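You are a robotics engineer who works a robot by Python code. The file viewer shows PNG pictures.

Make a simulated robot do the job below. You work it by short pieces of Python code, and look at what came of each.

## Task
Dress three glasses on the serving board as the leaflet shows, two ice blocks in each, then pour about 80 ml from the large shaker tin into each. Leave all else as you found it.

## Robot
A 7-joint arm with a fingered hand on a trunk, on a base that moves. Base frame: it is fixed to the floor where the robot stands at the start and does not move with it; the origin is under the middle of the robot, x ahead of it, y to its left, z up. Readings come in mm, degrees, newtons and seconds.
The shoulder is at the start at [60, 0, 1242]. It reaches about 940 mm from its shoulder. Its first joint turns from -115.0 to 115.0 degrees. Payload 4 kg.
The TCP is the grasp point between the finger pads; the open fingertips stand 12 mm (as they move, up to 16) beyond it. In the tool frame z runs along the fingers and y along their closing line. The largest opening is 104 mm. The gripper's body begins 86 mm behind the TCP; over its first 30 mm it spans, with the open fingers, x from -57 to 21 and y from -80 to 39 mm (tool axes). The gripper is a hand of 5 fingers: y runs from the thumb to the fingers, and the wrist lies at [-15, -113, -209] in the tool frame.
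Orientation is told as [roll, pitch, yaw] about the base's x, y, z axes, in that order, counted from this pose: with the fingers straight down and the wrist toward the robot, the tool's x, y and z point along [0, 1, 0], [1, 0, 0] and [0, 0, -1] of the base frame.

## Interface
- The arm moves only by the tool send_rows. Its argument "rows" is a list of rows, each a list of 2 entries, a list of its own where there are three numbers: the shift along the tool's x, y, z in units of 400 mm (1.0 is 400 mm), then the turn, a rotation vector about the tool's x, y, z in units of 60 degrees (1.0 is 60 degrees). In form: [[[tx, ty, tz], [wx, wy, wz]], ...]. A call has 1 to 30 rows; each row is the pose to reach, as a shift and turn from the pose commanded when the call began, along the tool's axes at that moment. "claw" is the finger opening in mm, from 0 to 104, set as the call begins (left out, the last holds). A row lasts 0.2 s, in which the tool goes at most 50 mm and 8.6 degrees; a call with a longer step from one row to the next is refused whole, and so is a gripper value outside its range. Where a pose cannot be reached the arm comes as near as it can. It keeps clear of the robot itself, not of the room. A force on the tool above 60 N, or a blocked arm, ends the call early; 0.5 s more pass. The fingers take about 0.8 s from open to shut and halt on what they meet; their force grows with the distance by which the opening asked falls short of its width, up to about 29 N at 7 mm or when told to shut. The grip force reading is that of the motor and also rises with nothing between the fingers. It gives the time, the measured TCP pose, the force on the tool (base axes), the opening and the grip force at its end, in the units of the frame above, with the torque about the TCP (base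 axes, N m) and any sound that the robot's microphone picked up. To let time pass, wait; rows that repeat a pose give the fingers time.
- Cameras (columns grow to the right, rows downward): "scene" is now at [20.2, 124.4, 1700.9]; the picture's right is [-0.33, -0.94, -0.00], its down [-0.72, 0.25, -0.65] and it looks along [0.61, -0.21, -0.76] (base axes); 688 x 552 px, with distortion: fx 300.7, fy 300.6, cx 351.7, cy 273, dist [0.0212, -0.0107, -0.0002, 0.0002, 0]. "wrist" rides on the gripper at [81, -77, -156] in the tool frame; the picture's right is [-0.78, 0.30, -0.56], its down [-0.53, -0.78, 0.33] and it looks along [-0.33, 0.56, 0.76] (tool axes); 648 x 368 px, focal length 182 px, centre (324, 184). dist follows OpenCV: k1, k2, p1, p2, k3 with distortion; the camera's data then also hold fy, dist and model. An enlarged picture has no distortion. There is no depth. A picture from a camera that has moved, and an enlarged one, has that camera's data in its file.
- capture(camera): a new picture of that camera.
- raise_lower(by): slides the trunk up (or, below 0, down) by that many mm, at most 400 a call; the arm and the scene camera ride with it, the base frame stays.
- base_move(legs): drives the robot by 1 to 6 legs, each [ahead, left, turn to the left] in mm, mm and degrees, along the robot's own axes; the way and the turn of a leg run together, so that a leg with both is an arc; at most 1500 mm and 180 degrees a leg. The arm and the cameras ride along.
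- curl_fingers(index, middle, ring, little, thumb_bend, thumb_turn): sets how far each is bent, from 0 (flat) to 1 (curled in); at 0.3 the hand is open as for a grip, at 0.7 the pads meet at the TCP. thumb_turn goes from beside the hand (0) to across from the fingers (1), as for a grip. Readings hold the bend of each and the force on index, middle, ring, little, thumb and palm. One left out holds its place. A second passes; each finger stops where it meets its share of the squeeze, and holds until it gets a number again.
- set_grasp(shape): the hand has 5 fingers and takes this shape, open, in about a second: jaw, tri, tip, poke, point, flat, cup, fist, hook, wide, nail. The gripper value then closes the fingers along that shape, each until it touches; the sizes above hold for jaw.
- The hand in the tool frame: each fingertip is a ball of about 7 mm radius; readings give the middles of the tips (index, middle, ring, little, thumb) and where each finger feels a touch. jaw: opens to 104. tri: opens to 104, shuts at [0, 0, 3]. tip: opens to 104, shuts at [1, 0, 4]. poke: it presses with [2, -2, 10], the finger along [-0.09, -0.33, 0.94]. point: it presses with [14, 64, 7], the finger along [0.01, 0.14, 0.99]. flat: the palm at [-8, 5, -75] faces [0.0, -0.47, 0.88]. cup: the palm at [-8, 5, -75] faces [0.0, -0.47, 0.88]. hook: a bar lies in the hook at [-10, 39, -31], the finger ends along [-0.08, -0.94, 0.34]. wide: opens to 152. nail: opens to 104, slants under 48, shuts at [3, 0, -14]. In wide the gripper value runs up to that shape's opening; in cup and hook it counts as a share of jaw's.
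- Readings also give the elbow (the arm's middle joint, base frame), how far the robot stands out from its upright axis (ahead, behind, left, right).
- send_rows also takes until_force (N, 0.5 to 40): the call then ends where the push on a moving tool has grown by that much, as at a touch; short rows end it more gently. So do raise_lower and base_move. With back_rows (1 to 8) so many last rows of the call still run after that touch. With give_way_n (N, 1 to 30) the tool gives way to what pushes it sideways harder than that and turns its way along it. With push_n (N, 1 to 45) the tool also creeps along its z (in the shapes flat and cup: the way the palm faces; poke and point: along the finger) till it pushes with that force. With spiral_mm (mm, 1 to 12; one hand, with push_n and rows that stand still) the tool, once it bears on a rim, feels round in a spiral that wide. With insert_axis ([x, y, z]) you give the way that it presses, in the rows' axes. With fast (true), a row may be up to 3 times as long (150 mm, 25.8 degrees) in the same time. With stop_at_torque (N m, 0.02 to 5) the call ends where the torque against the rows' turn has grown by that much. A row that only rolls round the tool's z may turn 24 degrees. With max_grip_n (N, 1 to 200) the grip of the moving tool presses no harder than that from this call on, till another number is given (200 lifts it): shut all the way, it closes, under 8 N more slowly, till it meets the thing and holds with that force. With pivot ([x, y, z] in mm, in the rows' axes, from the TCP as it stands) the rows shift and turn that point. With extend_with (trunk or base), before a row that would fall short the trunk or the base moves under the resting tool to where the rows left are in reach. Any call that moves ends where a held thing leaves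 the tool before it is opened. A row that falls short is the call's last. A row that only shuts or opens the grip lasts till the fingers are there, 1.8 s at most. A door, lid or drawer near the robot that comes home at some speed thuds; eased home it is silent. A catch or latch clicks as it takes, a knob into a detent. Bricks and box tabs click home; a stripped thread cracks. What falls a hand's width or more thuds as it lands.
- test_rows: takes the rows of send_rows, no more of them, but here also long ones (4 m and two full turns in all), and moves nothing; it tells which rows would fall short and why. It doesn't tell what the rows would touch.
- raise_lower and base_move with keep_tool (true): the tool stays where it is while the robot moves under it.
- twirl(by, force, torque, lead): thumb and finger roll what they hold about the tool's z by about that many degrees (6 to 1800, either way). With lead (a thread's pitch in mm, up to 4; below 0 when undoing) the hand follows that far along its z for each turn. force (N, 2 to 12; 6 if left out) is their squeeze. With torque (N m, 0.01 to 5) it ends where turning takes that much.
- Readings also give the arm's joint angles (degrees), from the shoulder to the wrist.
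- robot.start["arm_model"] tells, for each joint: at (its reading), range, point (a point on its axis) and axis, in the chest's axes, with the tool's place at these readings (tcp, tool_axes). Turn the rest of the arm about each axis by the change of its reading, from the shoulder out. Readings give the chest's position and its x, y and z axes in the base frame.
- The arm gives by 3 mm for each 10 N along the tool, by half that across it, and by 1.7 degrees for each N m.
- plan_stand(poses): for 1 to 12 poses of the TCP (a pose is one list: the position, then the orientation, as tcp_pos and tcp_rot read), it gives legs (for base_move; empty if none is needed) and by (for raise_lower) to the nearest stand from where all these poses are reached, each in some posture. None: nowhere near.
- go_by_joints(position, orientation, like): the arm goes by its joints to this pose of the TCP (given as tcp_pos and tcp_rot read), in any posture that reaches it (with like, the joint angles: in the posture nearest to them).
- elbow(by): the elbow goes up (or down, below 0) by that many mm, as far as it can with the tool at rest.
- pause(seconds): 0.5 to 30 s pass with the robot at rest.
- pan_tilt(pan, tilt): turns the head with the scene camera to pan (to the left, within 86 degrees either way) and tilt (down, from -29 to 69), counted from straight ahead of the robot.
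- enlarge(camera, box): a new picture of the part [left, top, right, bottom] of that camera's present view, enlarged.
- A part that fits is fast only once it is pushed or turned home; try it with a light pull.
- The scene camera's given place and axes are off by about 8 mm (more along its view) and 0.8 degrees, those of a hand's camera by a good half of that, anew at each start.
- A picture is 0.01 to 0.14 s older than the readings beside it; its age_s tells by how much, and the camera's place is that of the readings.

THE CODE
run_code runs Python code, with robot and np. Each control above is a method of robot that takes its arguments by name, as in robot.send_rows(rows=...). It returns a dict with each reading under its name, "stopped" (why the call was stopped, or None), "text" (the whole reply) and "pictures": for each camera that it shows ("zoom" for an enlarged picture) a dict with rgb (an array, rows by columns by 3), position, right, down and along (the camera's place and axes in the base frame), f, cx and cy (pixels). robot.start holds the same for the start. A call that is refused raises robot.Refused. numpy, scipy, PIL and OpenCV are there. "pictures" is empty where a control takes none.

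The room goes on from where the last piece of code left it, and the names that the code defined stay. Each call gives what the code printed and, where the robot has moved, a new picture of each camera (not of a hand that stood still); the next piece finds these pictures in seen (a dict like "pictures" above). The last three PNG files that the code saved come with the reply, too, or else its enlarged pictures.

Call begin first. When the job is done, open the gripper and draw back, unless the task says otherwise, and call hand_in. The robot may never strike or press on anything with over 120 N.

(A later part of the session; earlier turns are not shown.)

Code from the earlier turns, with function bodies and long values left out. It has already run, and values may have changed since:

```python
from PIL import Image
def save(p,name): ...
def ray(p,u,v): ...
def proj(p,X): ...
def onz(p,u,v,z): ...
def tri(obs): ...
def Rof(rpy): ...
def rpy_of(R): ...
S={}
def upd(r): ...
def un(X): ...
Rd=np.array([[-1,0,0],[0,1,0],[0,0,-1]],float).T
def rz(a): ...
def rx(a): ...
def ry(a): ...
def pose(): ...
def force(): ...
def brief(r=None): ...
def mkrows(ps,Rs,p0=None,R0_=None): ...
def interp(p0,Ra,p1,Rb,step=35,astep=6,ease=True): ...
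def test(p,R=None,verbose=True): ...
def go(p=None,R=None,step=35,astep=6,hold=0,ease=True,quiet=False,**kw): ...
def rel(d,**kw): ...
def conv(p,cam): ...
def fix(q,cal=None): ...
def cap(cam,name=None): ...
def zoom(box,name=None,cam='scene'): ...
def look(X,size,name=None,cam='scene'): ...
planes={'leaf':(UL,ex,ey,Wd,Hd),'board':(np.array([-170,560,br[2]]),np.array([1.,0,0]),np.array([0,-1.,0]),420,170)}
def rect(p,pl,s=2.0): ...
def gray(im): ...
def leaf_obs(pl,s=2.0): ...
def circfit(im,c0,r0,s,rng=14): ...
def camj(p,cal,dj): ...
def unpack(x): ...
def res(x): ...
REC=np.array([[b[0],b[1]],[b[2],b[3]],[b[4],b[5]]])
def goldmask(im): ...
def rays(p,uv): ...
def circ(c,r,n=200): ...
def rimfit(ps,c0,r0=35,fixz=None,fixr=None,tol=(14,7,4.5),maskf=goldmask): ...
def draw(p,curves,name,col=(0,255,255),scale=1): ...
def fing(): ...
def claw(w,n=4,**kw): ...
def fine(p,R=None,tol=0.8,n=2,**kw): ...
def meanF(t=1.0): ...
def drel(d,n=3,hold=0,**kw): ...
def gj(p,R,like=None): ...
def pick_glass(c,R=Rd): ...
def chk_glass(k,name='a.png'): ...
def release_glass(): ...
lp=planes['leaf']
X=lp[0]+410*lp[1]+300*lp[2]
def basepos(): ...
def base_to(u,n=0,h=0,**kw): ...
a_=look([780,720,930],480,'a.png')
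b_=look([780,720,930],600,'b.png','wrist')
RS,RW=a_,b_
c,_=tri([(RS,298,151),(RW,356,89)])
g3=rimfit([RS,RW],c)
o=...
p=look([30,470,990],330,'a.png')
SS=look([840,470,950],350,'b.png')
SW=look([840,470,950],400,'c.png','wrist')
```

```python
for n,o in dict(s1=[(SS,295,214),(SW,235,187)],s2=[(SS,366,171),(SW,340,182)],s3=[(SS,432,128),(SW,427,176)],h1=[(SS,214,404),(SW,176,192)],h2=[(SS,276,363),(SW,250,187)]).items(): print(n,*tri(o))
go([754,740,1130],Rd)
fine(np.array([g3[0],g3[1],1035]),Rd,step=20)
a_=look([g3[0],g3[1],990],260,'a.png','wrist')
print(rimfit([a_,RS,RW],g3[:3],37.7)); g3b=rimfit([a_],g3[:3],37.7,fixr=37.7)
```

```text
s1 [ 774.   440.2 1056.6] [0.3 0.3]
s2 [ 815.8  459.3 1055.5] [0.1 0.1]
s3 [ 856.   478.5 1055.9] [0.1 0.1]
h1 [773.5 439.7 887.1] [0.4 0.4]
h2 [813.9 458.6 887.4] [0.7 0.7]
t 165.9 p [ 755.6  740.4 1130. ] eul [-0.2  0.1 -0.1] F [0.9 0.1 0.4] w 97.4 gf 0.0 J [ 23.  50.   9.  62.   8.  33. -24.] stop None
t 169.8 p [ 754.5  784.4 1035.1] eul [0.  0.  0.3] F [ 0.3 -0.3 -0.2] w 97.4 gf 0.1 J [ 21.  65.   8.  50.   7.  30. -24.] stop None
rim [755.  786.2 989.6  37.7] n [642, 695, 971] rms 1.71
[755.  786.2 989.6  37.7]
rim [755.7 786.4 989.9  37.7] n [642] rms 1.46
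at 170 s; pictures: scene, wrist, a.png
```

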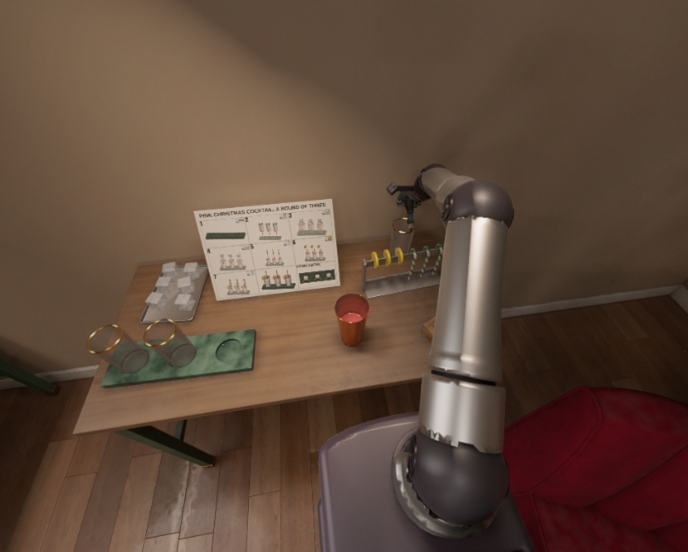

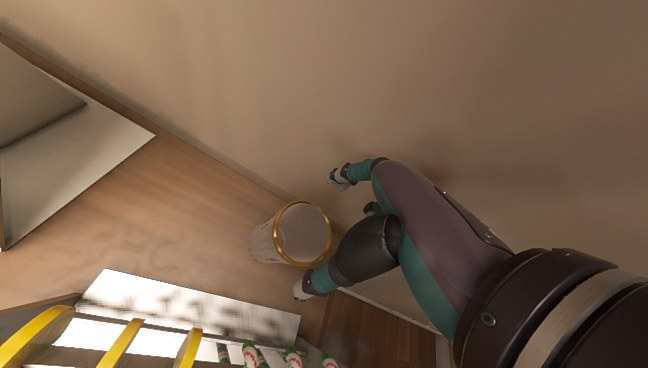

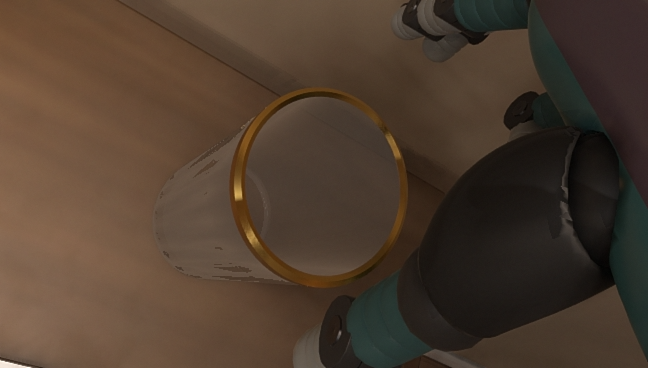

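```python
ok=pick_glass([755.6,786.0]); print(ok)
if ok:
    go([755,775,1200],Rd,step=20)
    go([620,500,1200],Rd,step=25); fing()
```

```text
t 173.7 p [ 757.2  787.2 1007.9] eul [-0.3  0.1  0.2] F [ 1.1 -0.5  0.2] w 97.4 gf 0.0 J [ 21.  68.   9.  49.   7.  28. -25.] stop None
t 175.9 p [754.3 786.  973.1] eul [ 0.2 -0.4  0.2] F [-0.1  0.1 -0.2] w 97.4 gf 0.0 J [ 21.  71.   9.  49.   7.  25. -25.] stop None
{'gripper_width': 70.0, 'finger_force': 16.3, 'shape': 'tri', 'bend': [0.43, 0.41, 1.0, 1.0, 0.45, 0.99], 'finger forces': [7.4, 5.9, 0.0, 0.1, 14.8, 0.0], 'fingertips': [[8.5, 41.7, 4.3], [-9.3, 43.8, 3.4], [-25.5, -6.0, -64.9], [-37.0, -6.9, -70.4], [0.2, -40.4, 2.7]], 'touch': [[6.9, 38.8, 4.4], [-8.7, 39.8, 4.2], None, None, [0.1, -36.0, 3.0]]}
t 179.2 p [755.3 786.9 984.8] eul [ 0.1 -0.4  0.2] F [-0.1  0.3 -3.7] w 70.0 gf 15.8 J [ 21.  70.   9.  50.   7.  26. -25.] stop None
load [ 0.2 -0.1 -3.8]
True
t 182.9 p [ 756.   773.6 1200.3] eul [ 0.1  0.1 -0.2] F [-0.5  0.5 -3.4] w 70.0 gf 16.1 J [ 20.  52.   7.  46.   6.  46. -20.] stop None
t 187.1 p [ 618.3  500.1 1200.5] eul [-0.1  0.1 -0.2] F [ 0.3  0.4 -3.8] w 70.0 gf 15.6 J [ 17.   5.  10. 117.   9.  22. -14.] stop None
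{'gripper_width': 70.0, 'finger_force': 15.6, 'shape': 'tri', 'bend': [0.43, 0.41, 1.0, 1.0, 0.45, 0.99], 'finger forces': [8.0, 6.5, 0.0, 0.0, 14.4, 0.0], 'fingertips': [[8.5, 41.7, 4.3], [-9.3, 43.8, 3.4], [-24.8, -3.9, -65.7], [-37.1, -5.2, -71.7], [0.2, -40.4, 2.7]], 'touch': [[7.5, 38.4, 4.2], [-8.9, 40.7, 4.2], None, None, [0.0, -35.2, 3.7]]}
at 187 s; pictures: scene, wrist
```

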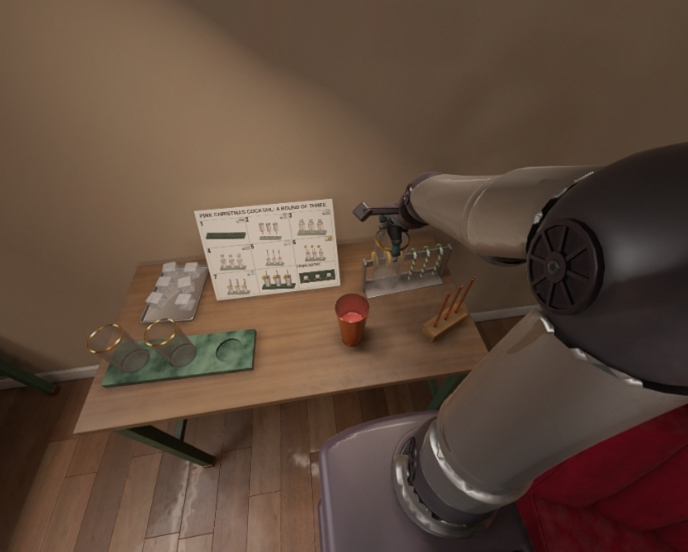

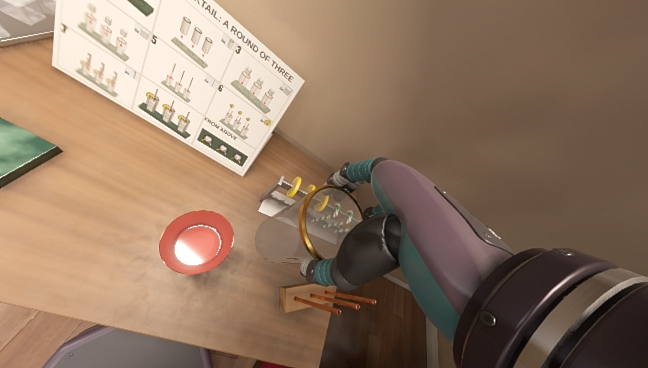

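```python
p=look([530,470,1000],260,'b.png','wrist'); TW0=p
TS0=look([530,470,950],300,'c.png')
go([700,480,1200],Rd,quiet=True)
base_to(20,0)
upd(robot.pan_tilt(pan=-10,tilt=52))
go([REC[2,0],REC[2,1],1160],Rd,step=25,quiet=True)
go([REC[2,0],REC[2,1],1030],Rd,step=20,quiet=True)
fine(np.array([REC[2,0],REC[2,1]-1,1001]),Rd,step=10)
chk_glass(2)
```

```text
base (array([24.2,  4.4]), np.float64(-0.07172194594934211)) None
t 192.2 p [ 137.5  480.6 1199.5] eul [ 0.   0.  -0.8] F [-0.1  1.2 -4.3] w 68.6 gf 16.1 J [ 29.   5.   7. 117.  29.  26. -44.] stop None
t 199.6 p [ 159.2  464.3 1000.5] eul [-0.1  0.  -0.1] F [-0.3 -1.  -3.1] w 68.0 gf 16.2 J [  75.   52.   56.  125.   54.  -20. -100.] stop None
at 200 s; pictures: scene, wrist, b.png, c.png, a.png
```

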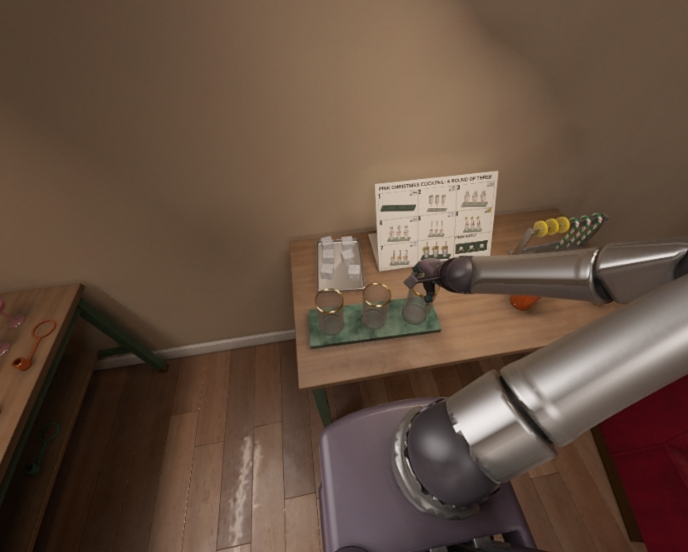

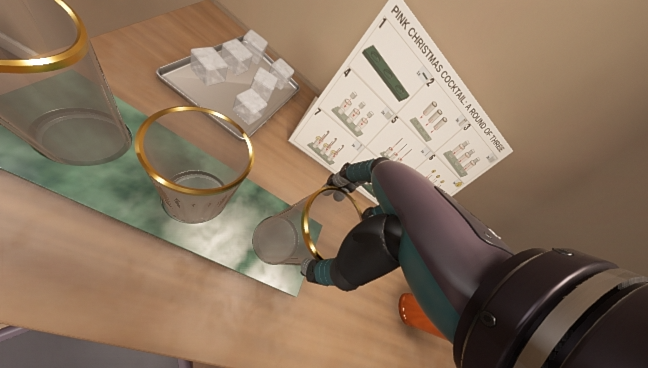

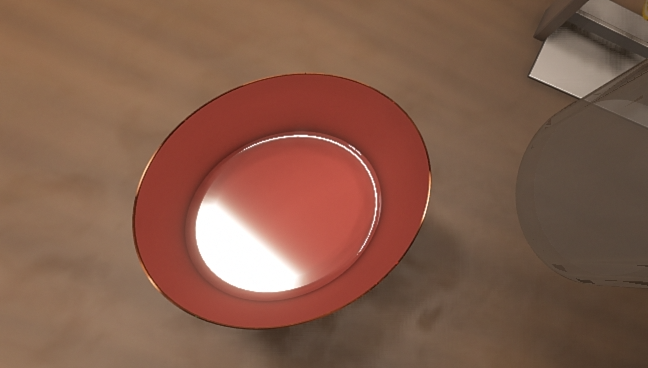

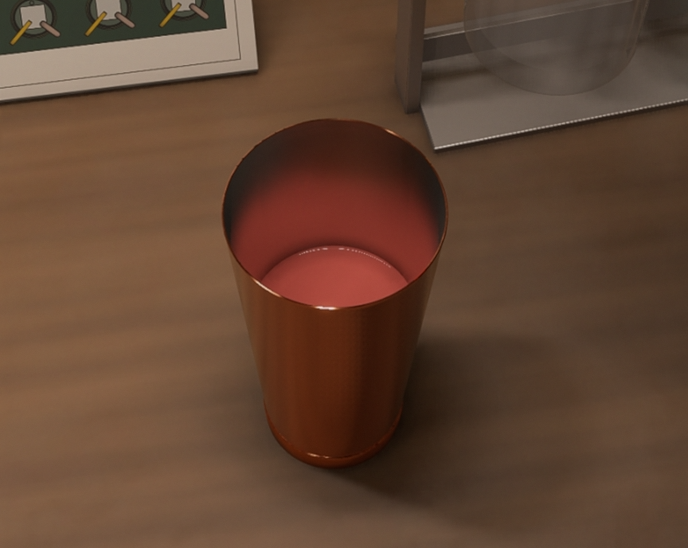

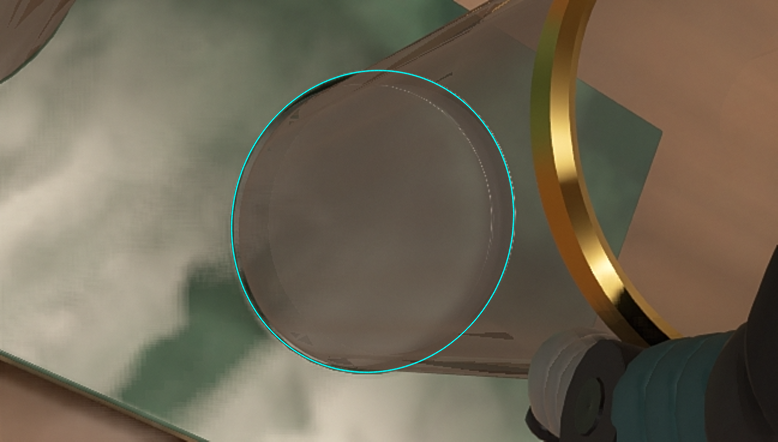

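```python
drel([0.8,3.0,0],2,1); chk_glass(2,'a.png')
drel([0,0,-21],11,until_force=3.5); print(meanF(0.6)); chk_glass(2,'b.png')
```

```text
t 200.5 p [ 159.2  468.8 1000.8] eul [-0.1  0.1 -0.2] F [-0.3 -0.9 -3.5] w 68.0 gf 15.7 J [  74.   51.   55.  124.   54.  -19. -100.] stop None
t 203.1 p [159.3 467.8 985.5] eul [-0.1  0.1 -0.2] F [ 0.6 -0.3 -2.8] w 68.0 gf 15.6 J [ 74.  55.  55. 124.  50. -22. -99.] stop stopped in row 10: the force on the tool changed by as much as was asked; the commanded pose now lies on the row's line, as far along as the tool got
[-0.2  0.1 -2.9]
at 204 s; pictures: scene, wrist, a.png, b.png
```

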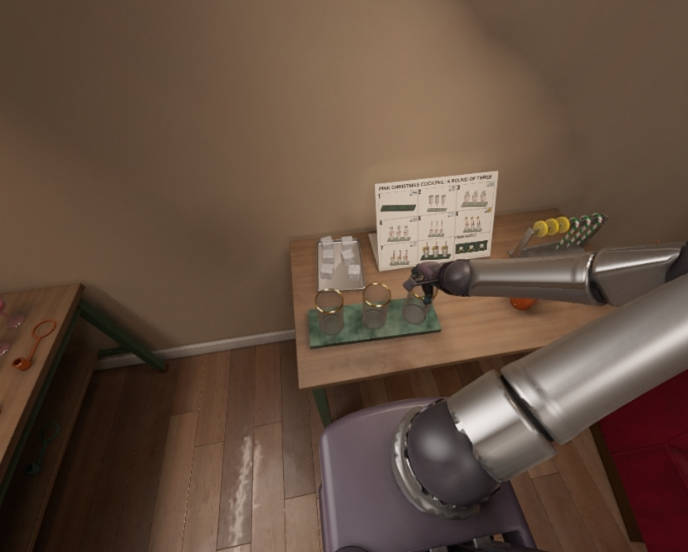

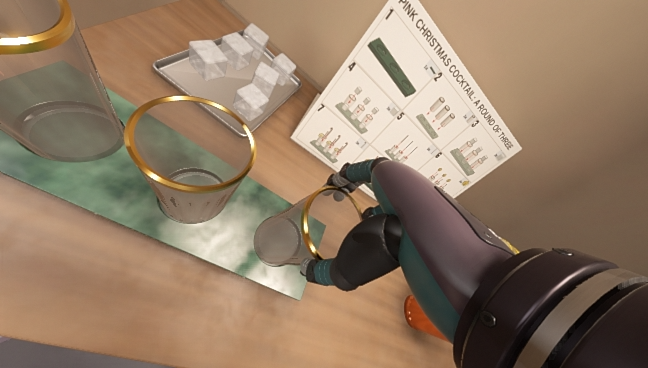

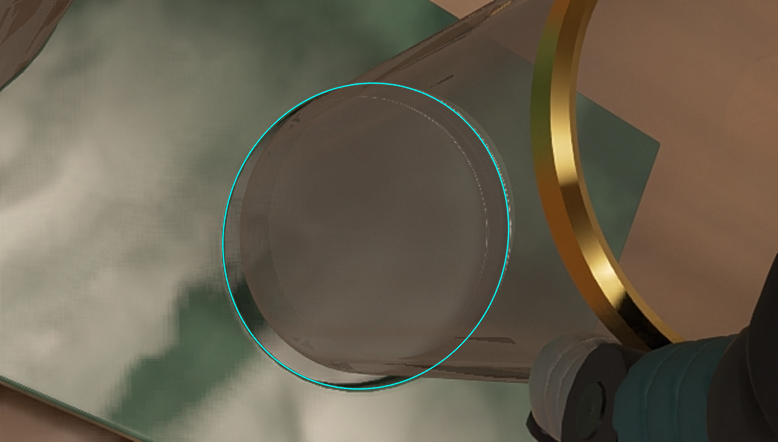

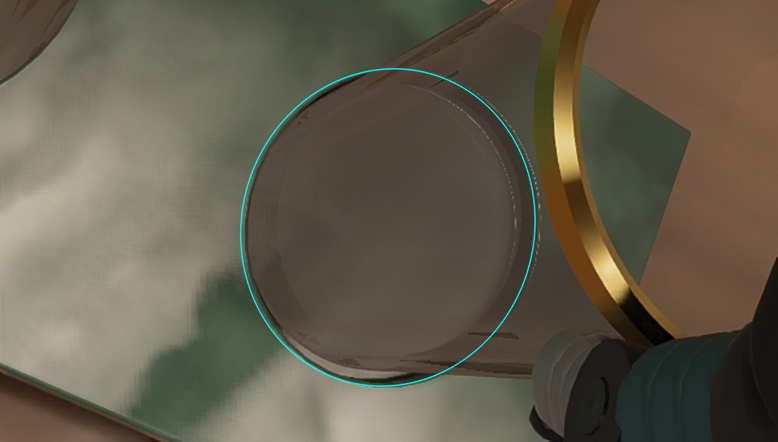

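```python
drel([0,0,-0.8],1); release_glass()
go([170,520,1110],Rd)
GSs=[look([*REC[k],998],200) for k in range(3)]; GWs=[look([*REC[k],998],260,None,'wrist') for k in range(3)]
GL=np.array([rimfit([GSs[k],GWs[k]],[*REC[k],998.5],37.7) for k in range(3)])
IS=look([-30,710,860],280,'a.png'); IW=look([-30,710,860],380,'b.png','wrist')
p=look([30,470,940],420,'c.png')
```

```text
t 204.2 p [159.2 467.9 985.4] eul [ 0.   0.1 -0.1] F [-0.7  0.5 -0.9] w 68.1 gf 16.4 J [ 74.  55.  55. 124.  50. -22. -99.] stop None
t 204.7 p [158.6 466.8 985.4] eul [ 0.   0.1 -0.1] F [-0.4 -0.3  0.4] w 69.5 gf 15.6 J [ 74.  55.  55. 124.  50. -22. -99.] stop None
t 209.5 p [ 158.8  467.1 1015.4] eul [ 0.   0.1 -0.1] F [0.3 0.4 0.4] w 103.4 gf 0.1 J [  73.   47.   54.  124.   57.  -16. -100.] stop None
t 212.5 p [ 169.4  521.6 1109.1] eul [-0.1  0.  -0.1] F [ 0.8 -0.5  0.1] w 103.4 gf 0.1 J [ 31.  22.   8. 113.  49.  16. -69.] stop None
rim [-101.5  473.1  999.2   38. ] n [642, 679] rms 1.71
rim [ 30.6 471.1 998.1  37.8] n [640, 627] rms 1.49
rim [159.9 467.7 997.1  37.8] n [603, 657] rms 1.49
at 213 s; pictures: scene, wrist, a.png, b.png, c.png
```

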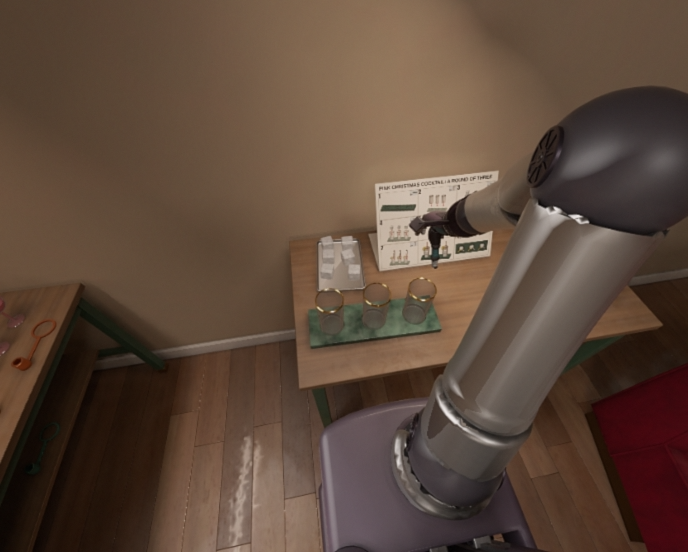

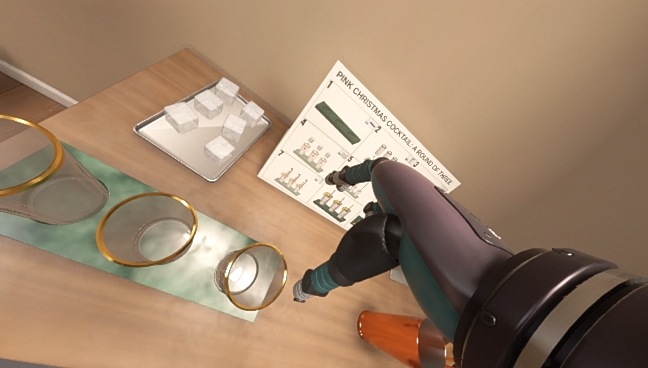

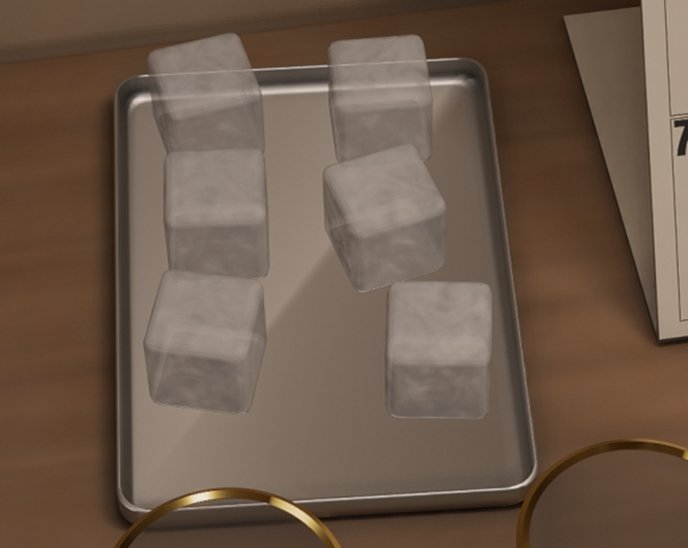

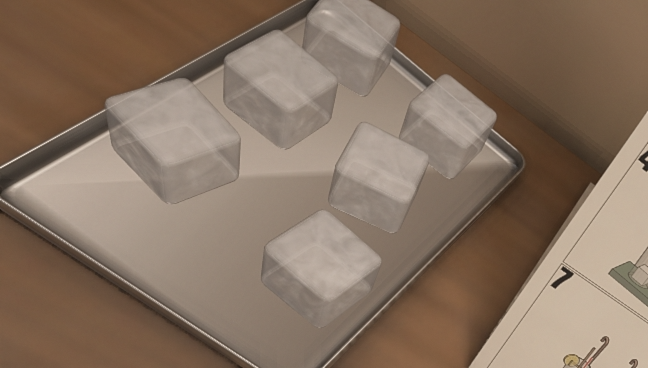

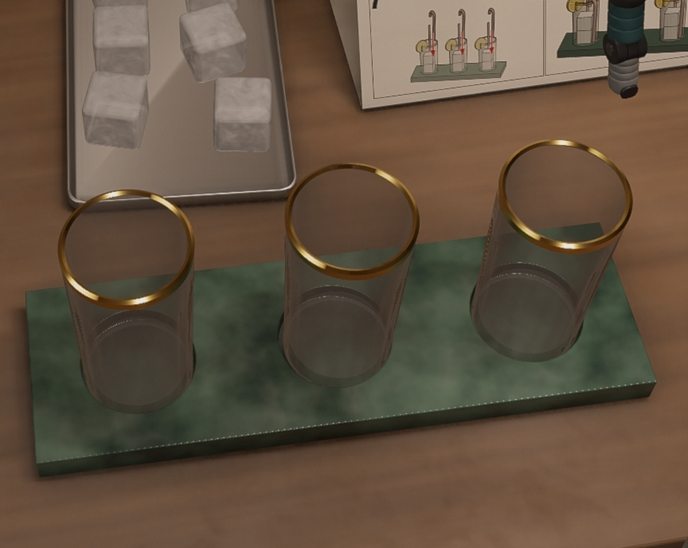

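```python
upd(robot.set_grasp(shape='tip')); fing()
go([10,690,1090],Rd)
IW2=look([-30,720,880],400,'b.png','wrist')
def topview(p,c,w,h,z,s=4): 
    return rect(p,(np.array([c[0]-w/2,c[1]+h/2,z]),np.array([1.,0,0]),np.array([0,-1.,0]),w,h),s)
print(tri([(IS,490,284),(IW,381,262)]),tri([(IS,388,416),(IW,263,278)]))
ims=[topview(p,(-30,720),200,240,882,3) for p in (IS,IW2)]
Image.fromarray(np.hstack(ims)).save('a.png')
```

```text
{'gripper_width': 100.2, 'finger_force': 0.1, 'shape': 'tip', 'bend': [0.32, 0.92, 0.95, 0.96, 0.3, 0.97], 'finger forces': [0.0, 0.0, 0.0, 0.0, 0.1, 0.0], 'fingertips': [[0.8, 53.6, 4.1], [-9.2, -3.3, -45.2], [-25.0, -7.2, -55.8], [-36.0, -7.9, -61.6], [-0.7, -59.5, 1.9]]}
t 216.5 p [  12.3  691.1 1090. ] eul [-0.1  0.  -0.1] F [0.5 0.6 0.3] w 100.2 gf 0.1 J [-13.  42. -19.  86.  36.  19. -28.] stop None
(array([ 23.4, 673.8, 883.9]), array([0.6, 0.6])) (array([-22.9, 647.7, 842.1]), array([0.4, 0.4]))
at 216 s; pictures: scene, wrist, b.png, a.png
```

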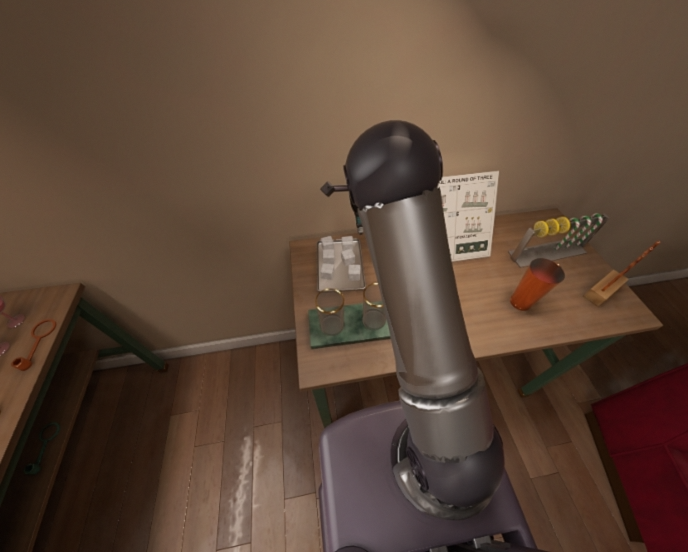

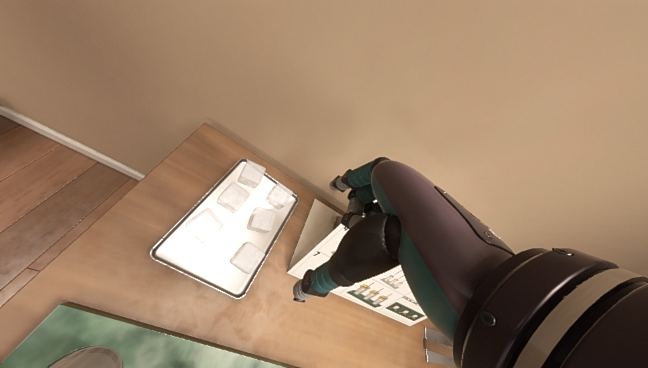

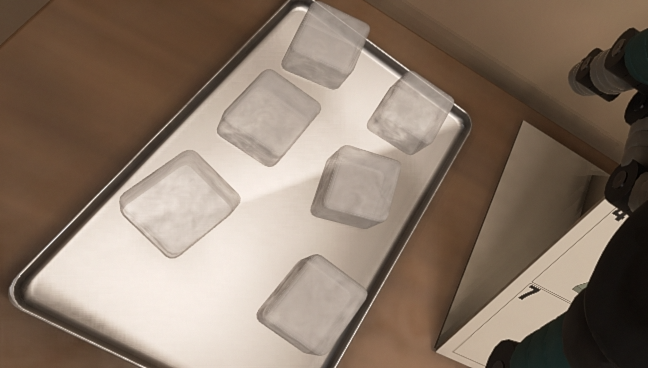

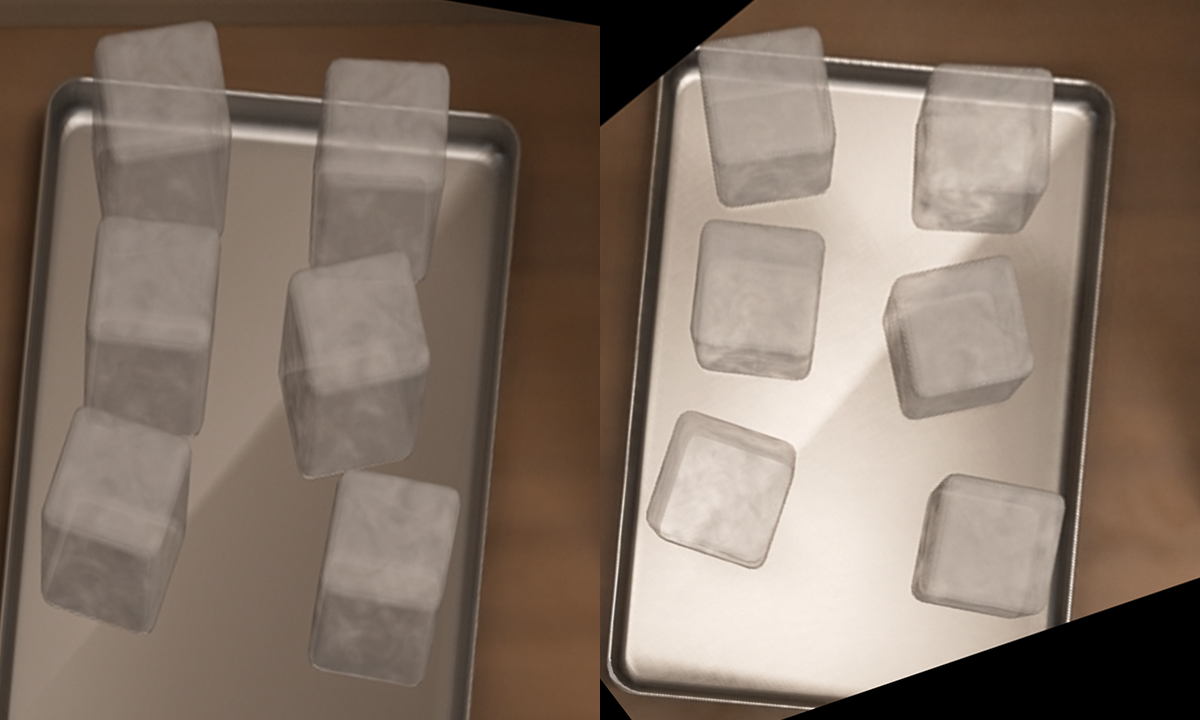

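```python
ICE=dict(A=(2,659.3,-8.7),B=(-89.7,678,-17),C=(-9,732,12),D=(-77,745.6,-4.5),E=(-0.3,798.6,-2.3),F=(-75,809.3,9.3))
def cube(c,yaw,ztop,s=40):
    k=np.array([[-1,-1],[1,-1],[1,1],[-1,1],[-1,-1]])*s/2
    P=np.array([np.r_[c[:2],0]+rz(yaw)@np.r_[q,0] for q in k]); return [P+[0,0,ztop],P+[0,0,ztop-s]]
upd(robot.set_grasp(shape='tri')); claw(52,4)
u,n,y=ICE['A']; R=rz(y)@Rd
go([u,n,960],R,step=25,quiet=True)
fine(np.array([u,n,905]),R,step=15); fing()
a_=look([u,n,882],200,None,'wrist'); draw(a_,cube([u,n],y,882),'a.png',scale=1.3);
```

```text
t 224.3 p [  0.4 659.4 904.9] eul [-0.1  0.2 -8.8] F [-0.3  0.4 -0.1] w 51.4 gf 0.0 J [ -6.  60.  -4.  89.  38.  -7. -25.] stop None
{'gripper_width': 51.4, 'finger_force': 0.0, 'shape': 'tri', 'bend': [0.5, 0.5, 0.95, 0.96, 0.5, 1.0], 'finger forces': [0.1, 0.0, 0.0, 0.1, 0.2, 0.0], 'fingertips': [[9.2, 32.8, 3.6], [-9.0, 32.8, 4.2], [-25.0, -7.2, -55.8], [-36.0, -7.9, -61.6], [-0.2, -33.7, 2.5]]}
at 224 s; pictures: scene, wrist, a.png
```

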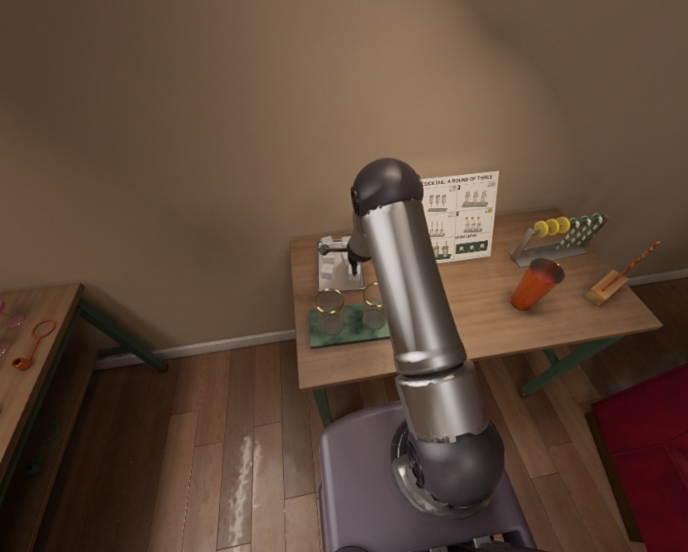

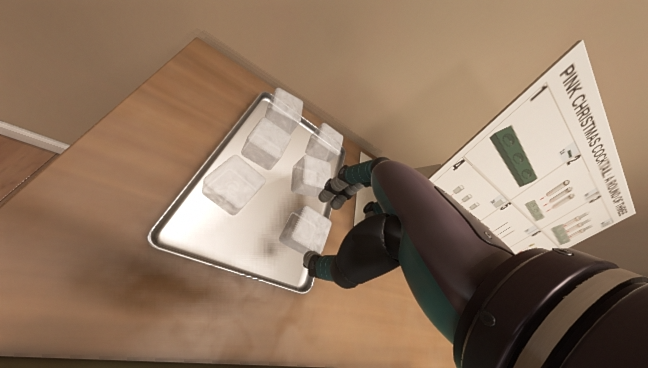

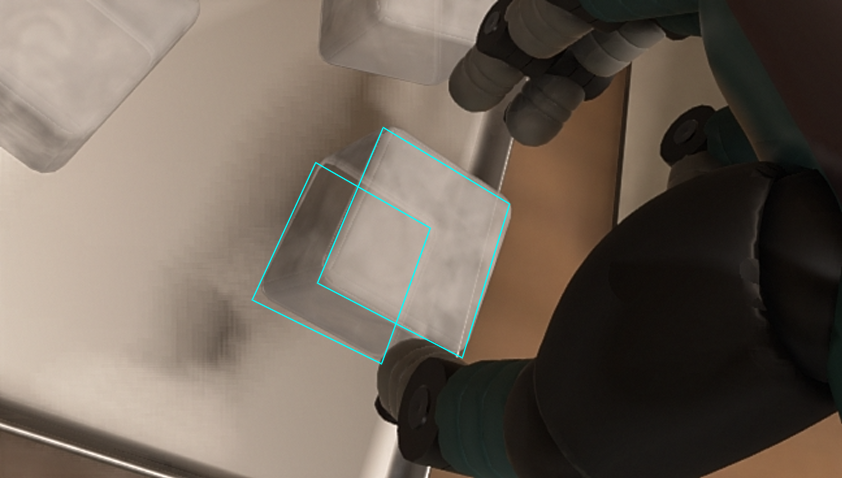

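```python
go([u+1,n+0.5,876],R,step=4,until_force=1.5); fing()
if not S['stopped']:
    claw(25,5,max_grip_n=9); fing()
    drel([0,0,20],5); print(meanF(1)); fing()
p,Rr=pose()
a_=look(p,200,None,'wrist'); draw(a_,cube(p,y,p[2]+6),'a.png',scale=1.3);
```

```text
t 226.6 p [  2.6 661.  875.8] eul [ 0.3  0.  -8.7] F [0.3 0.9 0.4] w 51.4 gf 0.0 J [ -3.  64.  -0.  88.  37. -11. -28.] stop None
{'gripper_width': 51.4, 'finger_force': 0.0, 'shape': 'tri', 'bend': [0.5, 0.5, 0.95, 0.96, 0.5, 1.0], 'finger forces': [0.0, 0.0, 0.0, 0.1, 0.1, 0.0], 'fingertips': [[9.2, 32.8, 3.6], [-9.0, 32.8, 4.2], [-25.0, -7.2, -55.8], [-36.0, -7.9, -61.6], [-0.2, -33.7, 2.5]]}
{'gripper_width': 37.4, 'finger_force': 9.1, 'shape': 'tri', 'bend': [0.56, 0.56, 1.0, 1.0, 0.55, 1.0], 'finger forces': [4.6, 4.2, 0.0, 0.1, 8.9, 0.0], 'fingertips': [[9.6, 25.1, 3.6], [-9.1, 25.1, 4.8], [-25.1, -6.2, -63.1], [-36.3, -6.5, -67.2], [-0.2, -27.0, 2.8]], 'touch': [[9.2, 21.3, 3.0], [-8.8, 20.4, 3.3], None, None, [0.0, -22.1, 2.6]]}
t 229.5 p [  2.5 659.1 896.2] eul [ 0.3  0.  -8.7] F [-0.8 -0.  -1.4] w 37.4 gf 8.7 J [ -4.  62.  -2.  89.  39.  -9. -27.] stop None
[ 0.  -0.3 -0.6]
{'gripper_width': 37.4, 'finger_force': 8.3, 'shape': 'tri', 'bend': [0.56, 0.56, 1.0, 1.0, 0.55, 1.0], 'finger forces': [4.6, 4.3, 0.1, 0.1, 8.8, 0.0], 'fingertips': [[9.6, 25.1, 3.6], [-9.1, 25.1, 4.8], [-24.9, -5.0, -65.1], [-36.6, -5.2, -69.7], [-0.2, -27.0, 2.8]], 'touch': [[9.0, 19.6, 3.5], [-8.6, 19.2, 3.4], None, None, [-1.0, -21.1, 2.5]]}
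at 231 s; pictures: scene, wrist, a.png
```

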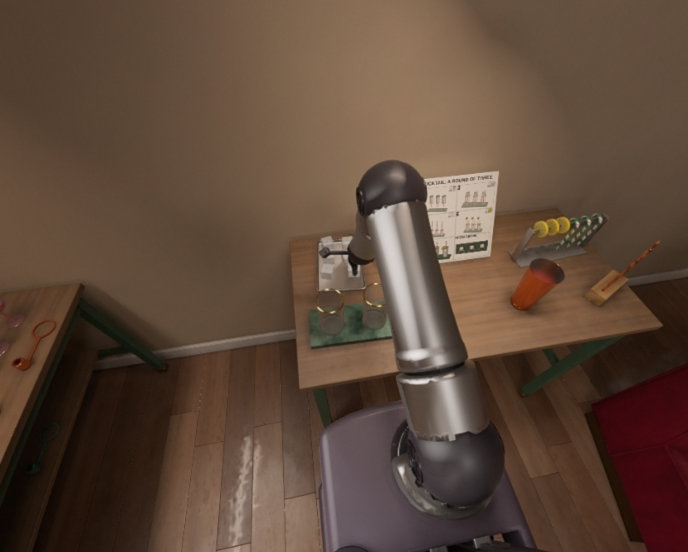

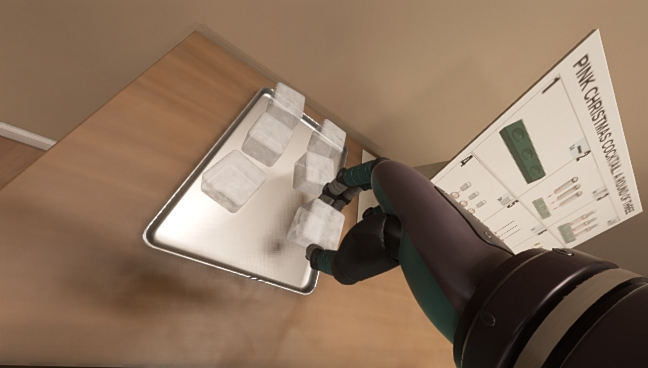

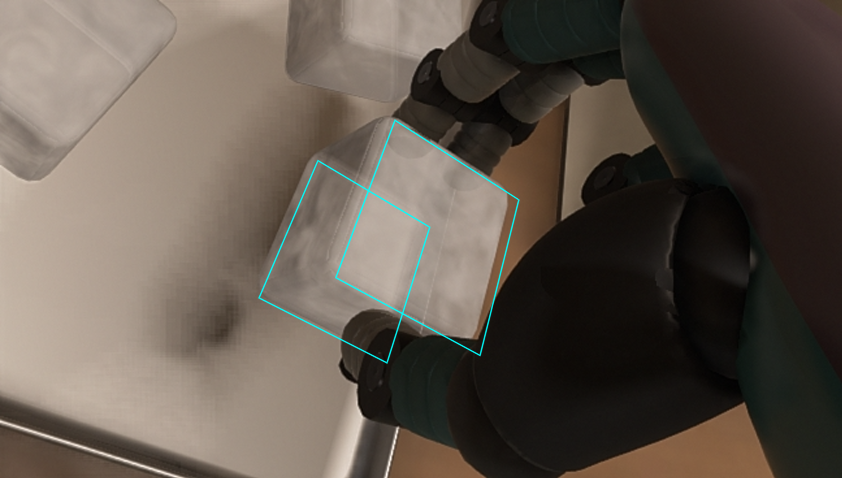

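```python
GC=np.array([[-101.7,473.3],[30.4,471.0],[159.8,467.6]]); ZR=1001.0
RI=rz(35)@Rd
def over_glass(k):
    p,Rr=pose()
    go([p[0],p[1]-15,1070],step=25,quiet=True)
    go([*GC[k],1065],RI,step=25,quiet=True)
    fine(np.array([*GC[k],1042]),RI,step=10)
over_glass(0)
a_=look([*GC[0],1000],220,None,'wrist'); p,Rr=pose(); draw(a_,cube(p,35,p[2]+6)+[circ([*GC[0],998.5],37.7)],'a.png',scale=1.3);
go([*GC[0],1014],RI,step=4,until_force=1.5)
a_=look([*GC[0],1000],220,'b.png','wrist'); b_=look([*GC[0],960],220,'c.png')
```

```text
t 238.3 p [-101.4  473.1 1042.9] eul [-0.1  0.2 34.9] F [ 0.9  0.4 -0.5] w 36.4 gf 9.1 J [ 26.  33.  40. 124.  23.  -3. -56.] stop None
t 240.7 p [ -99.7  474.3 1013.4] eul [-0.1  0.1 34.9] F [ 0.3  0.8 -1.8] w 36.7 gf 8.7 J [ 27.  40.  41. 124.  26.  -9. -63.] stop None
at 241 s; pictures: scene, wrist, a.png, b.png, c.png
```

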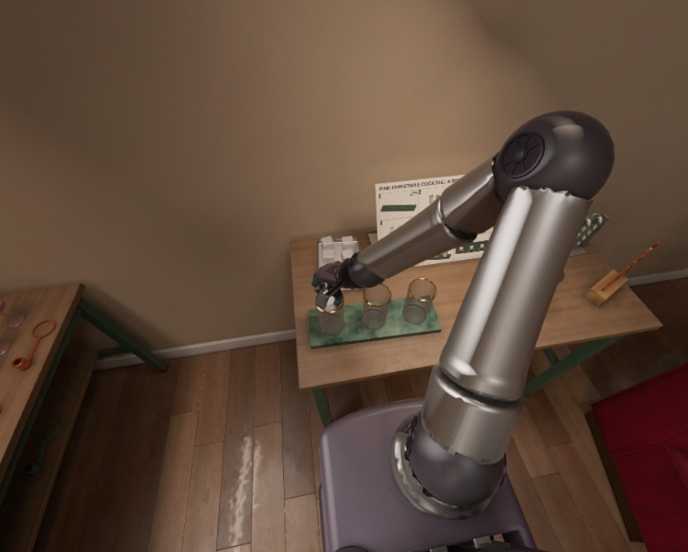

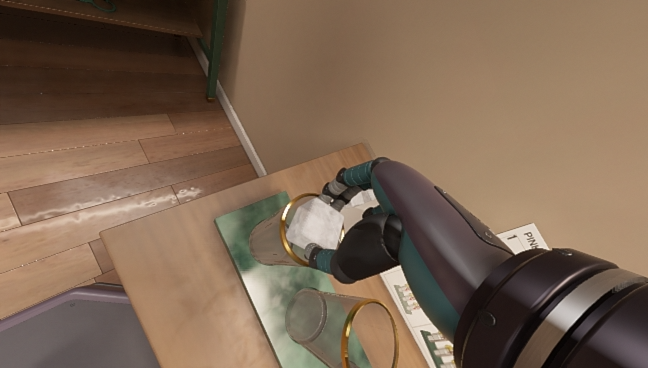

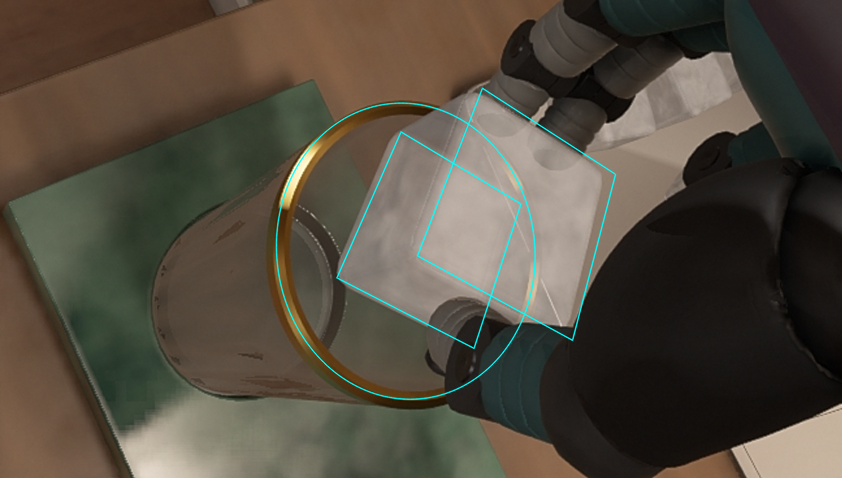

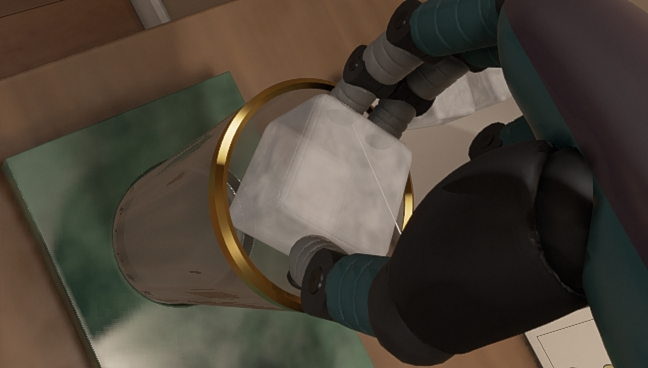

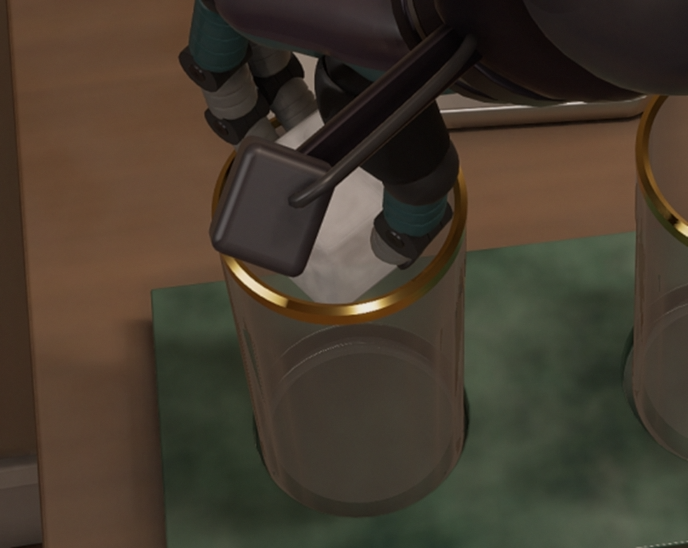

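```python
drel([-1,-1,-1],1,1)
claw(52,5); brief()
drel([0,0,50],5)
def view_glass(k,na='a.png',nb='b.png'):
    a_=look([*GC[k],900],260,na,'wrist'); b_=look([*GC[k],920],230,nb); return a_,b_
a_,b_=view_glass(0)
```

```text
t 241.3 p [-100.4  472.8 1011.2] eul [-0.1  0.1 34.9] F [-0.1 -0.2  0.7] w 36.6 gf 9.1 J [ 27.  40.  41. 124.  26.  -9. -62.] stop None
  >> ['heard: thud']
t 243.2 p [-100.3  472.5 1011.4] eul [-0.1  0.1 34.9] F [-0.1 -0.1  0.5] w 52.5 gf 0.0 J [ 27.  40.  41. 124.  26.  -9. -62.] stop None heard:thud
t 244.8 p [-100.1  473.9 1061. ] eul [-0.1  0.2 34.9] F [-0.3  0.   0.1] w 51.7 gf 0.0 J [ 26.  29.  39. 124.  29.   0. -60.] stop None
at 245 s; pictures: scene, wrist, a.png, b.png
```

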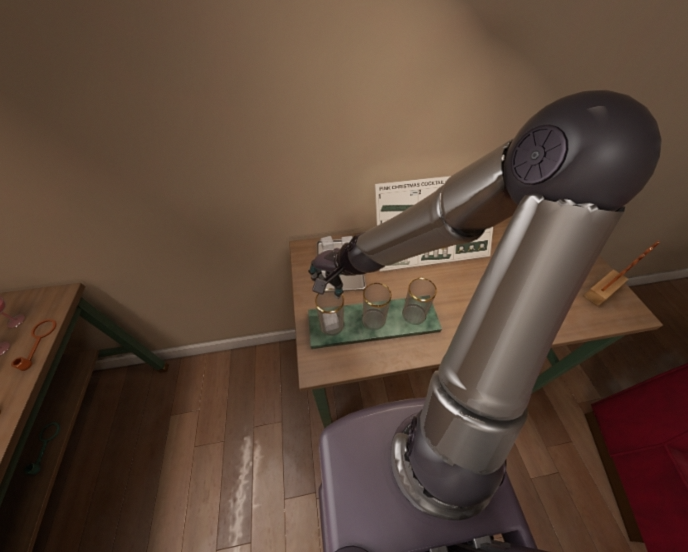

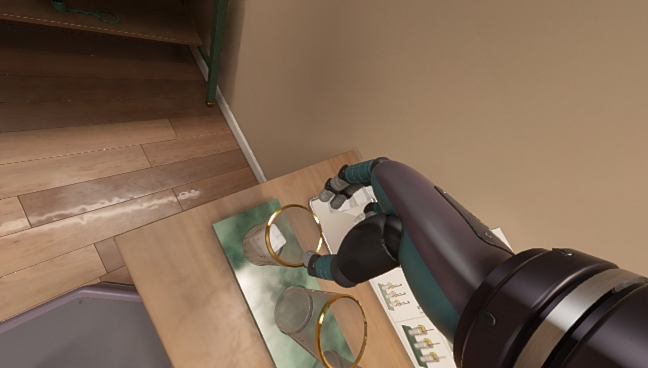

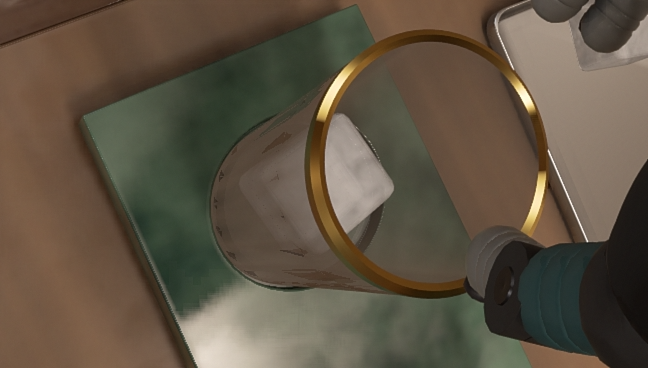

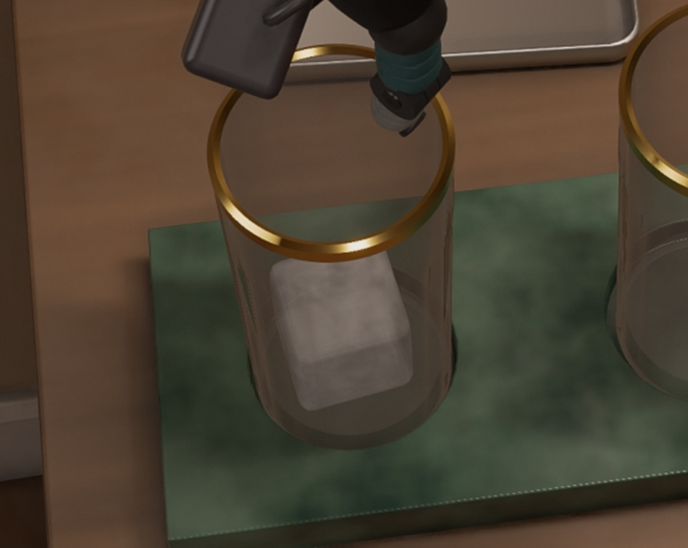

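```python
def pick_ice(key,op=50,dn=0.0,z=876):
    u,n,y=ICE[key]; R=rz(y)@Rd; n+=dn
    claw(op,2)
    p,_=pose(); go([p[0],p[1],max(p[2],1060)],quiet=True)
    go([u,min(n,720),1040],R,step=30,quiet=True)
    go([u,n,930],R,step=25,quiet=True)
    fine(np.array([u,n,897]),R,step=15)
    a_=look([u,n,882],200,None,'wrist'); draw(a_,cube([u,n-dn],y,882),'c.png');
    go([u,n,z],R,step=4,until_force=1.5); 
    if S['stopped']: fing(); return False
    claw(25,5,max_grip_n=7); fing()
    drel([0,0,20],5); f=meanF(0.8); print(f)
    return 33<S['gripper_width']<42
def drop_ice(k,R=None,z=1017):
    R=RI if R is None else R
    fine(np.array([*GC[k],z]),R,step=6,tol=1.0)
    claw(25,3,max_grip_n=3); fing(); upd(robot.pause(seconds=0.5))
    a_=look([*GC[k],1000],220,'c.png','wrist')
    claw(80,4)
    drel([0,0,50],5)
ok=pick_ice('B'); print(ok)
if ok:
    over_glass(1); drop_ice(1); view_glass(1)
```

```text
t 248.4 p [ -92.5  676.8 1043. ] eul [  0.3  -0.2 -16.9] F [ 0.2 -0.1  0.5] w 50.6 gf 0.0 J [-48.  60. -53.  85.  52.  24.  -0.] stop None
  !! off by 4.3 0.4
t 251.8 p [-88.5 679.1 899.6] eul [ -0.3   0.  -17.3] F [ 0.5  0.3 -0.1] w 50.6 gf 0.2 J [-39.  73. -39.  80.  59.  10.  -5.] stop None
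  !! off by 3.1 0.4
t 252.4 p [-89.4 678.1 897.5] eul [  0.3  -0.1 -16.9] F [ 0.9 -0.3  0. ] w 50.6 gf 0.1 J [-39.  72. -38.  80.  59.   9.  -6.] stop None
t 254.4 p [-89.8 678.4 874.6] eul [ -0.3   0.1 -17.1] F [ 0.7 -0.9 -1.2] w 50.6 gf 0.1 J [-37.  75. -35.  79.  60.   7.  -6.] stop None
{'gripper_width': 37.5, 'finger_force': 7.4, 'shape': 'tri', 'bend': [0.56, 0.56, 1.0, 1.0, 0.55, 1.0], 'finger forces': [3.4, 3.2, 0.1, 0.0, 6.9, 0.1], 'fingertips': [[8.9, 24.3, 3.4], [-9.0, 25.8, 3.6], [-25.7, -5.6, -64.5], [-36.0, -6.8, -68.4], [-1.1, -26.4, 2.7]], 'touch': [[7.6, 19.8, 3.3], [-9.3, 19.6, 3.5], None, None, [0.0, -21.6, 2.9]]}
t 257.6 p [-89.2 678.1 894.8] eul [ -0.3   0.1 -17.1] F [-0.5 -0.7 -1. ] w 37.5 gf 6.9 J [-38.  73. -37.  80.  59.   9.  -6.] stop None
[-0.2  0.2 -0.3]
True
t 261.0 p [ -91.8  661.  1069. ] eul [ -0.3   0.1 -17.1] F [-1.1  0.4 -0.3] w 37.5 gf 7.4 J [-50.  56. -55.  88.  50.  26.  -0.] stop None
  !! off by 3.2 0.0
t 264.2 p [  34.1  471.8 1064.5] eul [ 0.2 -0.1 34.8] F [ 0.9  0.4 -1.3] w 37.5 gf 6.6 J [  46.   28.   35.  123.   54.   16. -102.] stop None
  !! off by 3.8 0.3
t 266.8 p [  30.4  470.7 1041.9] eul [ 0.1  0.1 34.8] F [-0.5  0.7 -0.4] w 37.8 gf 6.8 J [  48.   33.   38.  123.   56.   11. -107.] stop None
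t 270.0 p [  31.8  471.7 1018. ] eul [-0.1  0.2 34.7] F [ 0.1 -0.1 -1.3] w 37.8 gf 6.7 J [  51.   40.   42.  123.   56.    5. -111.] stop None
  >> ['heard: thud', 'stopped in row 3: the held thing left the tool; the commanded pose is now the measured one']
{'gripper_width': 26.1, 'finger_force': 2.8, 'shape': 'tri', 'bend': [0.59, 0.6, 0.95, 0.96, 0.6, 1.0], 'finger forces': [0.0, 0.0, 0.0, 0.0, 0.0, 0.0], 'fingertips': [[8.9, 20.6, 4.2], [-8.1, 20.6, 3.1], [-24.6, -7.0, -55.4], [-36.1, -8.4, -61.6], [-1.1, -21.4, 2.3]]}
t 275.2 p [  31.1  472.2 1065.6] eul [-0.1  0.2 34.8] F [-0.4 -0.5  0. ] w 79.1 gf 0.1 J [  44.   27.   34.  123.   53.   16. -100.] stop None
at 275 s; pictures: scene, wrist, c.png, a.png, b.png
```

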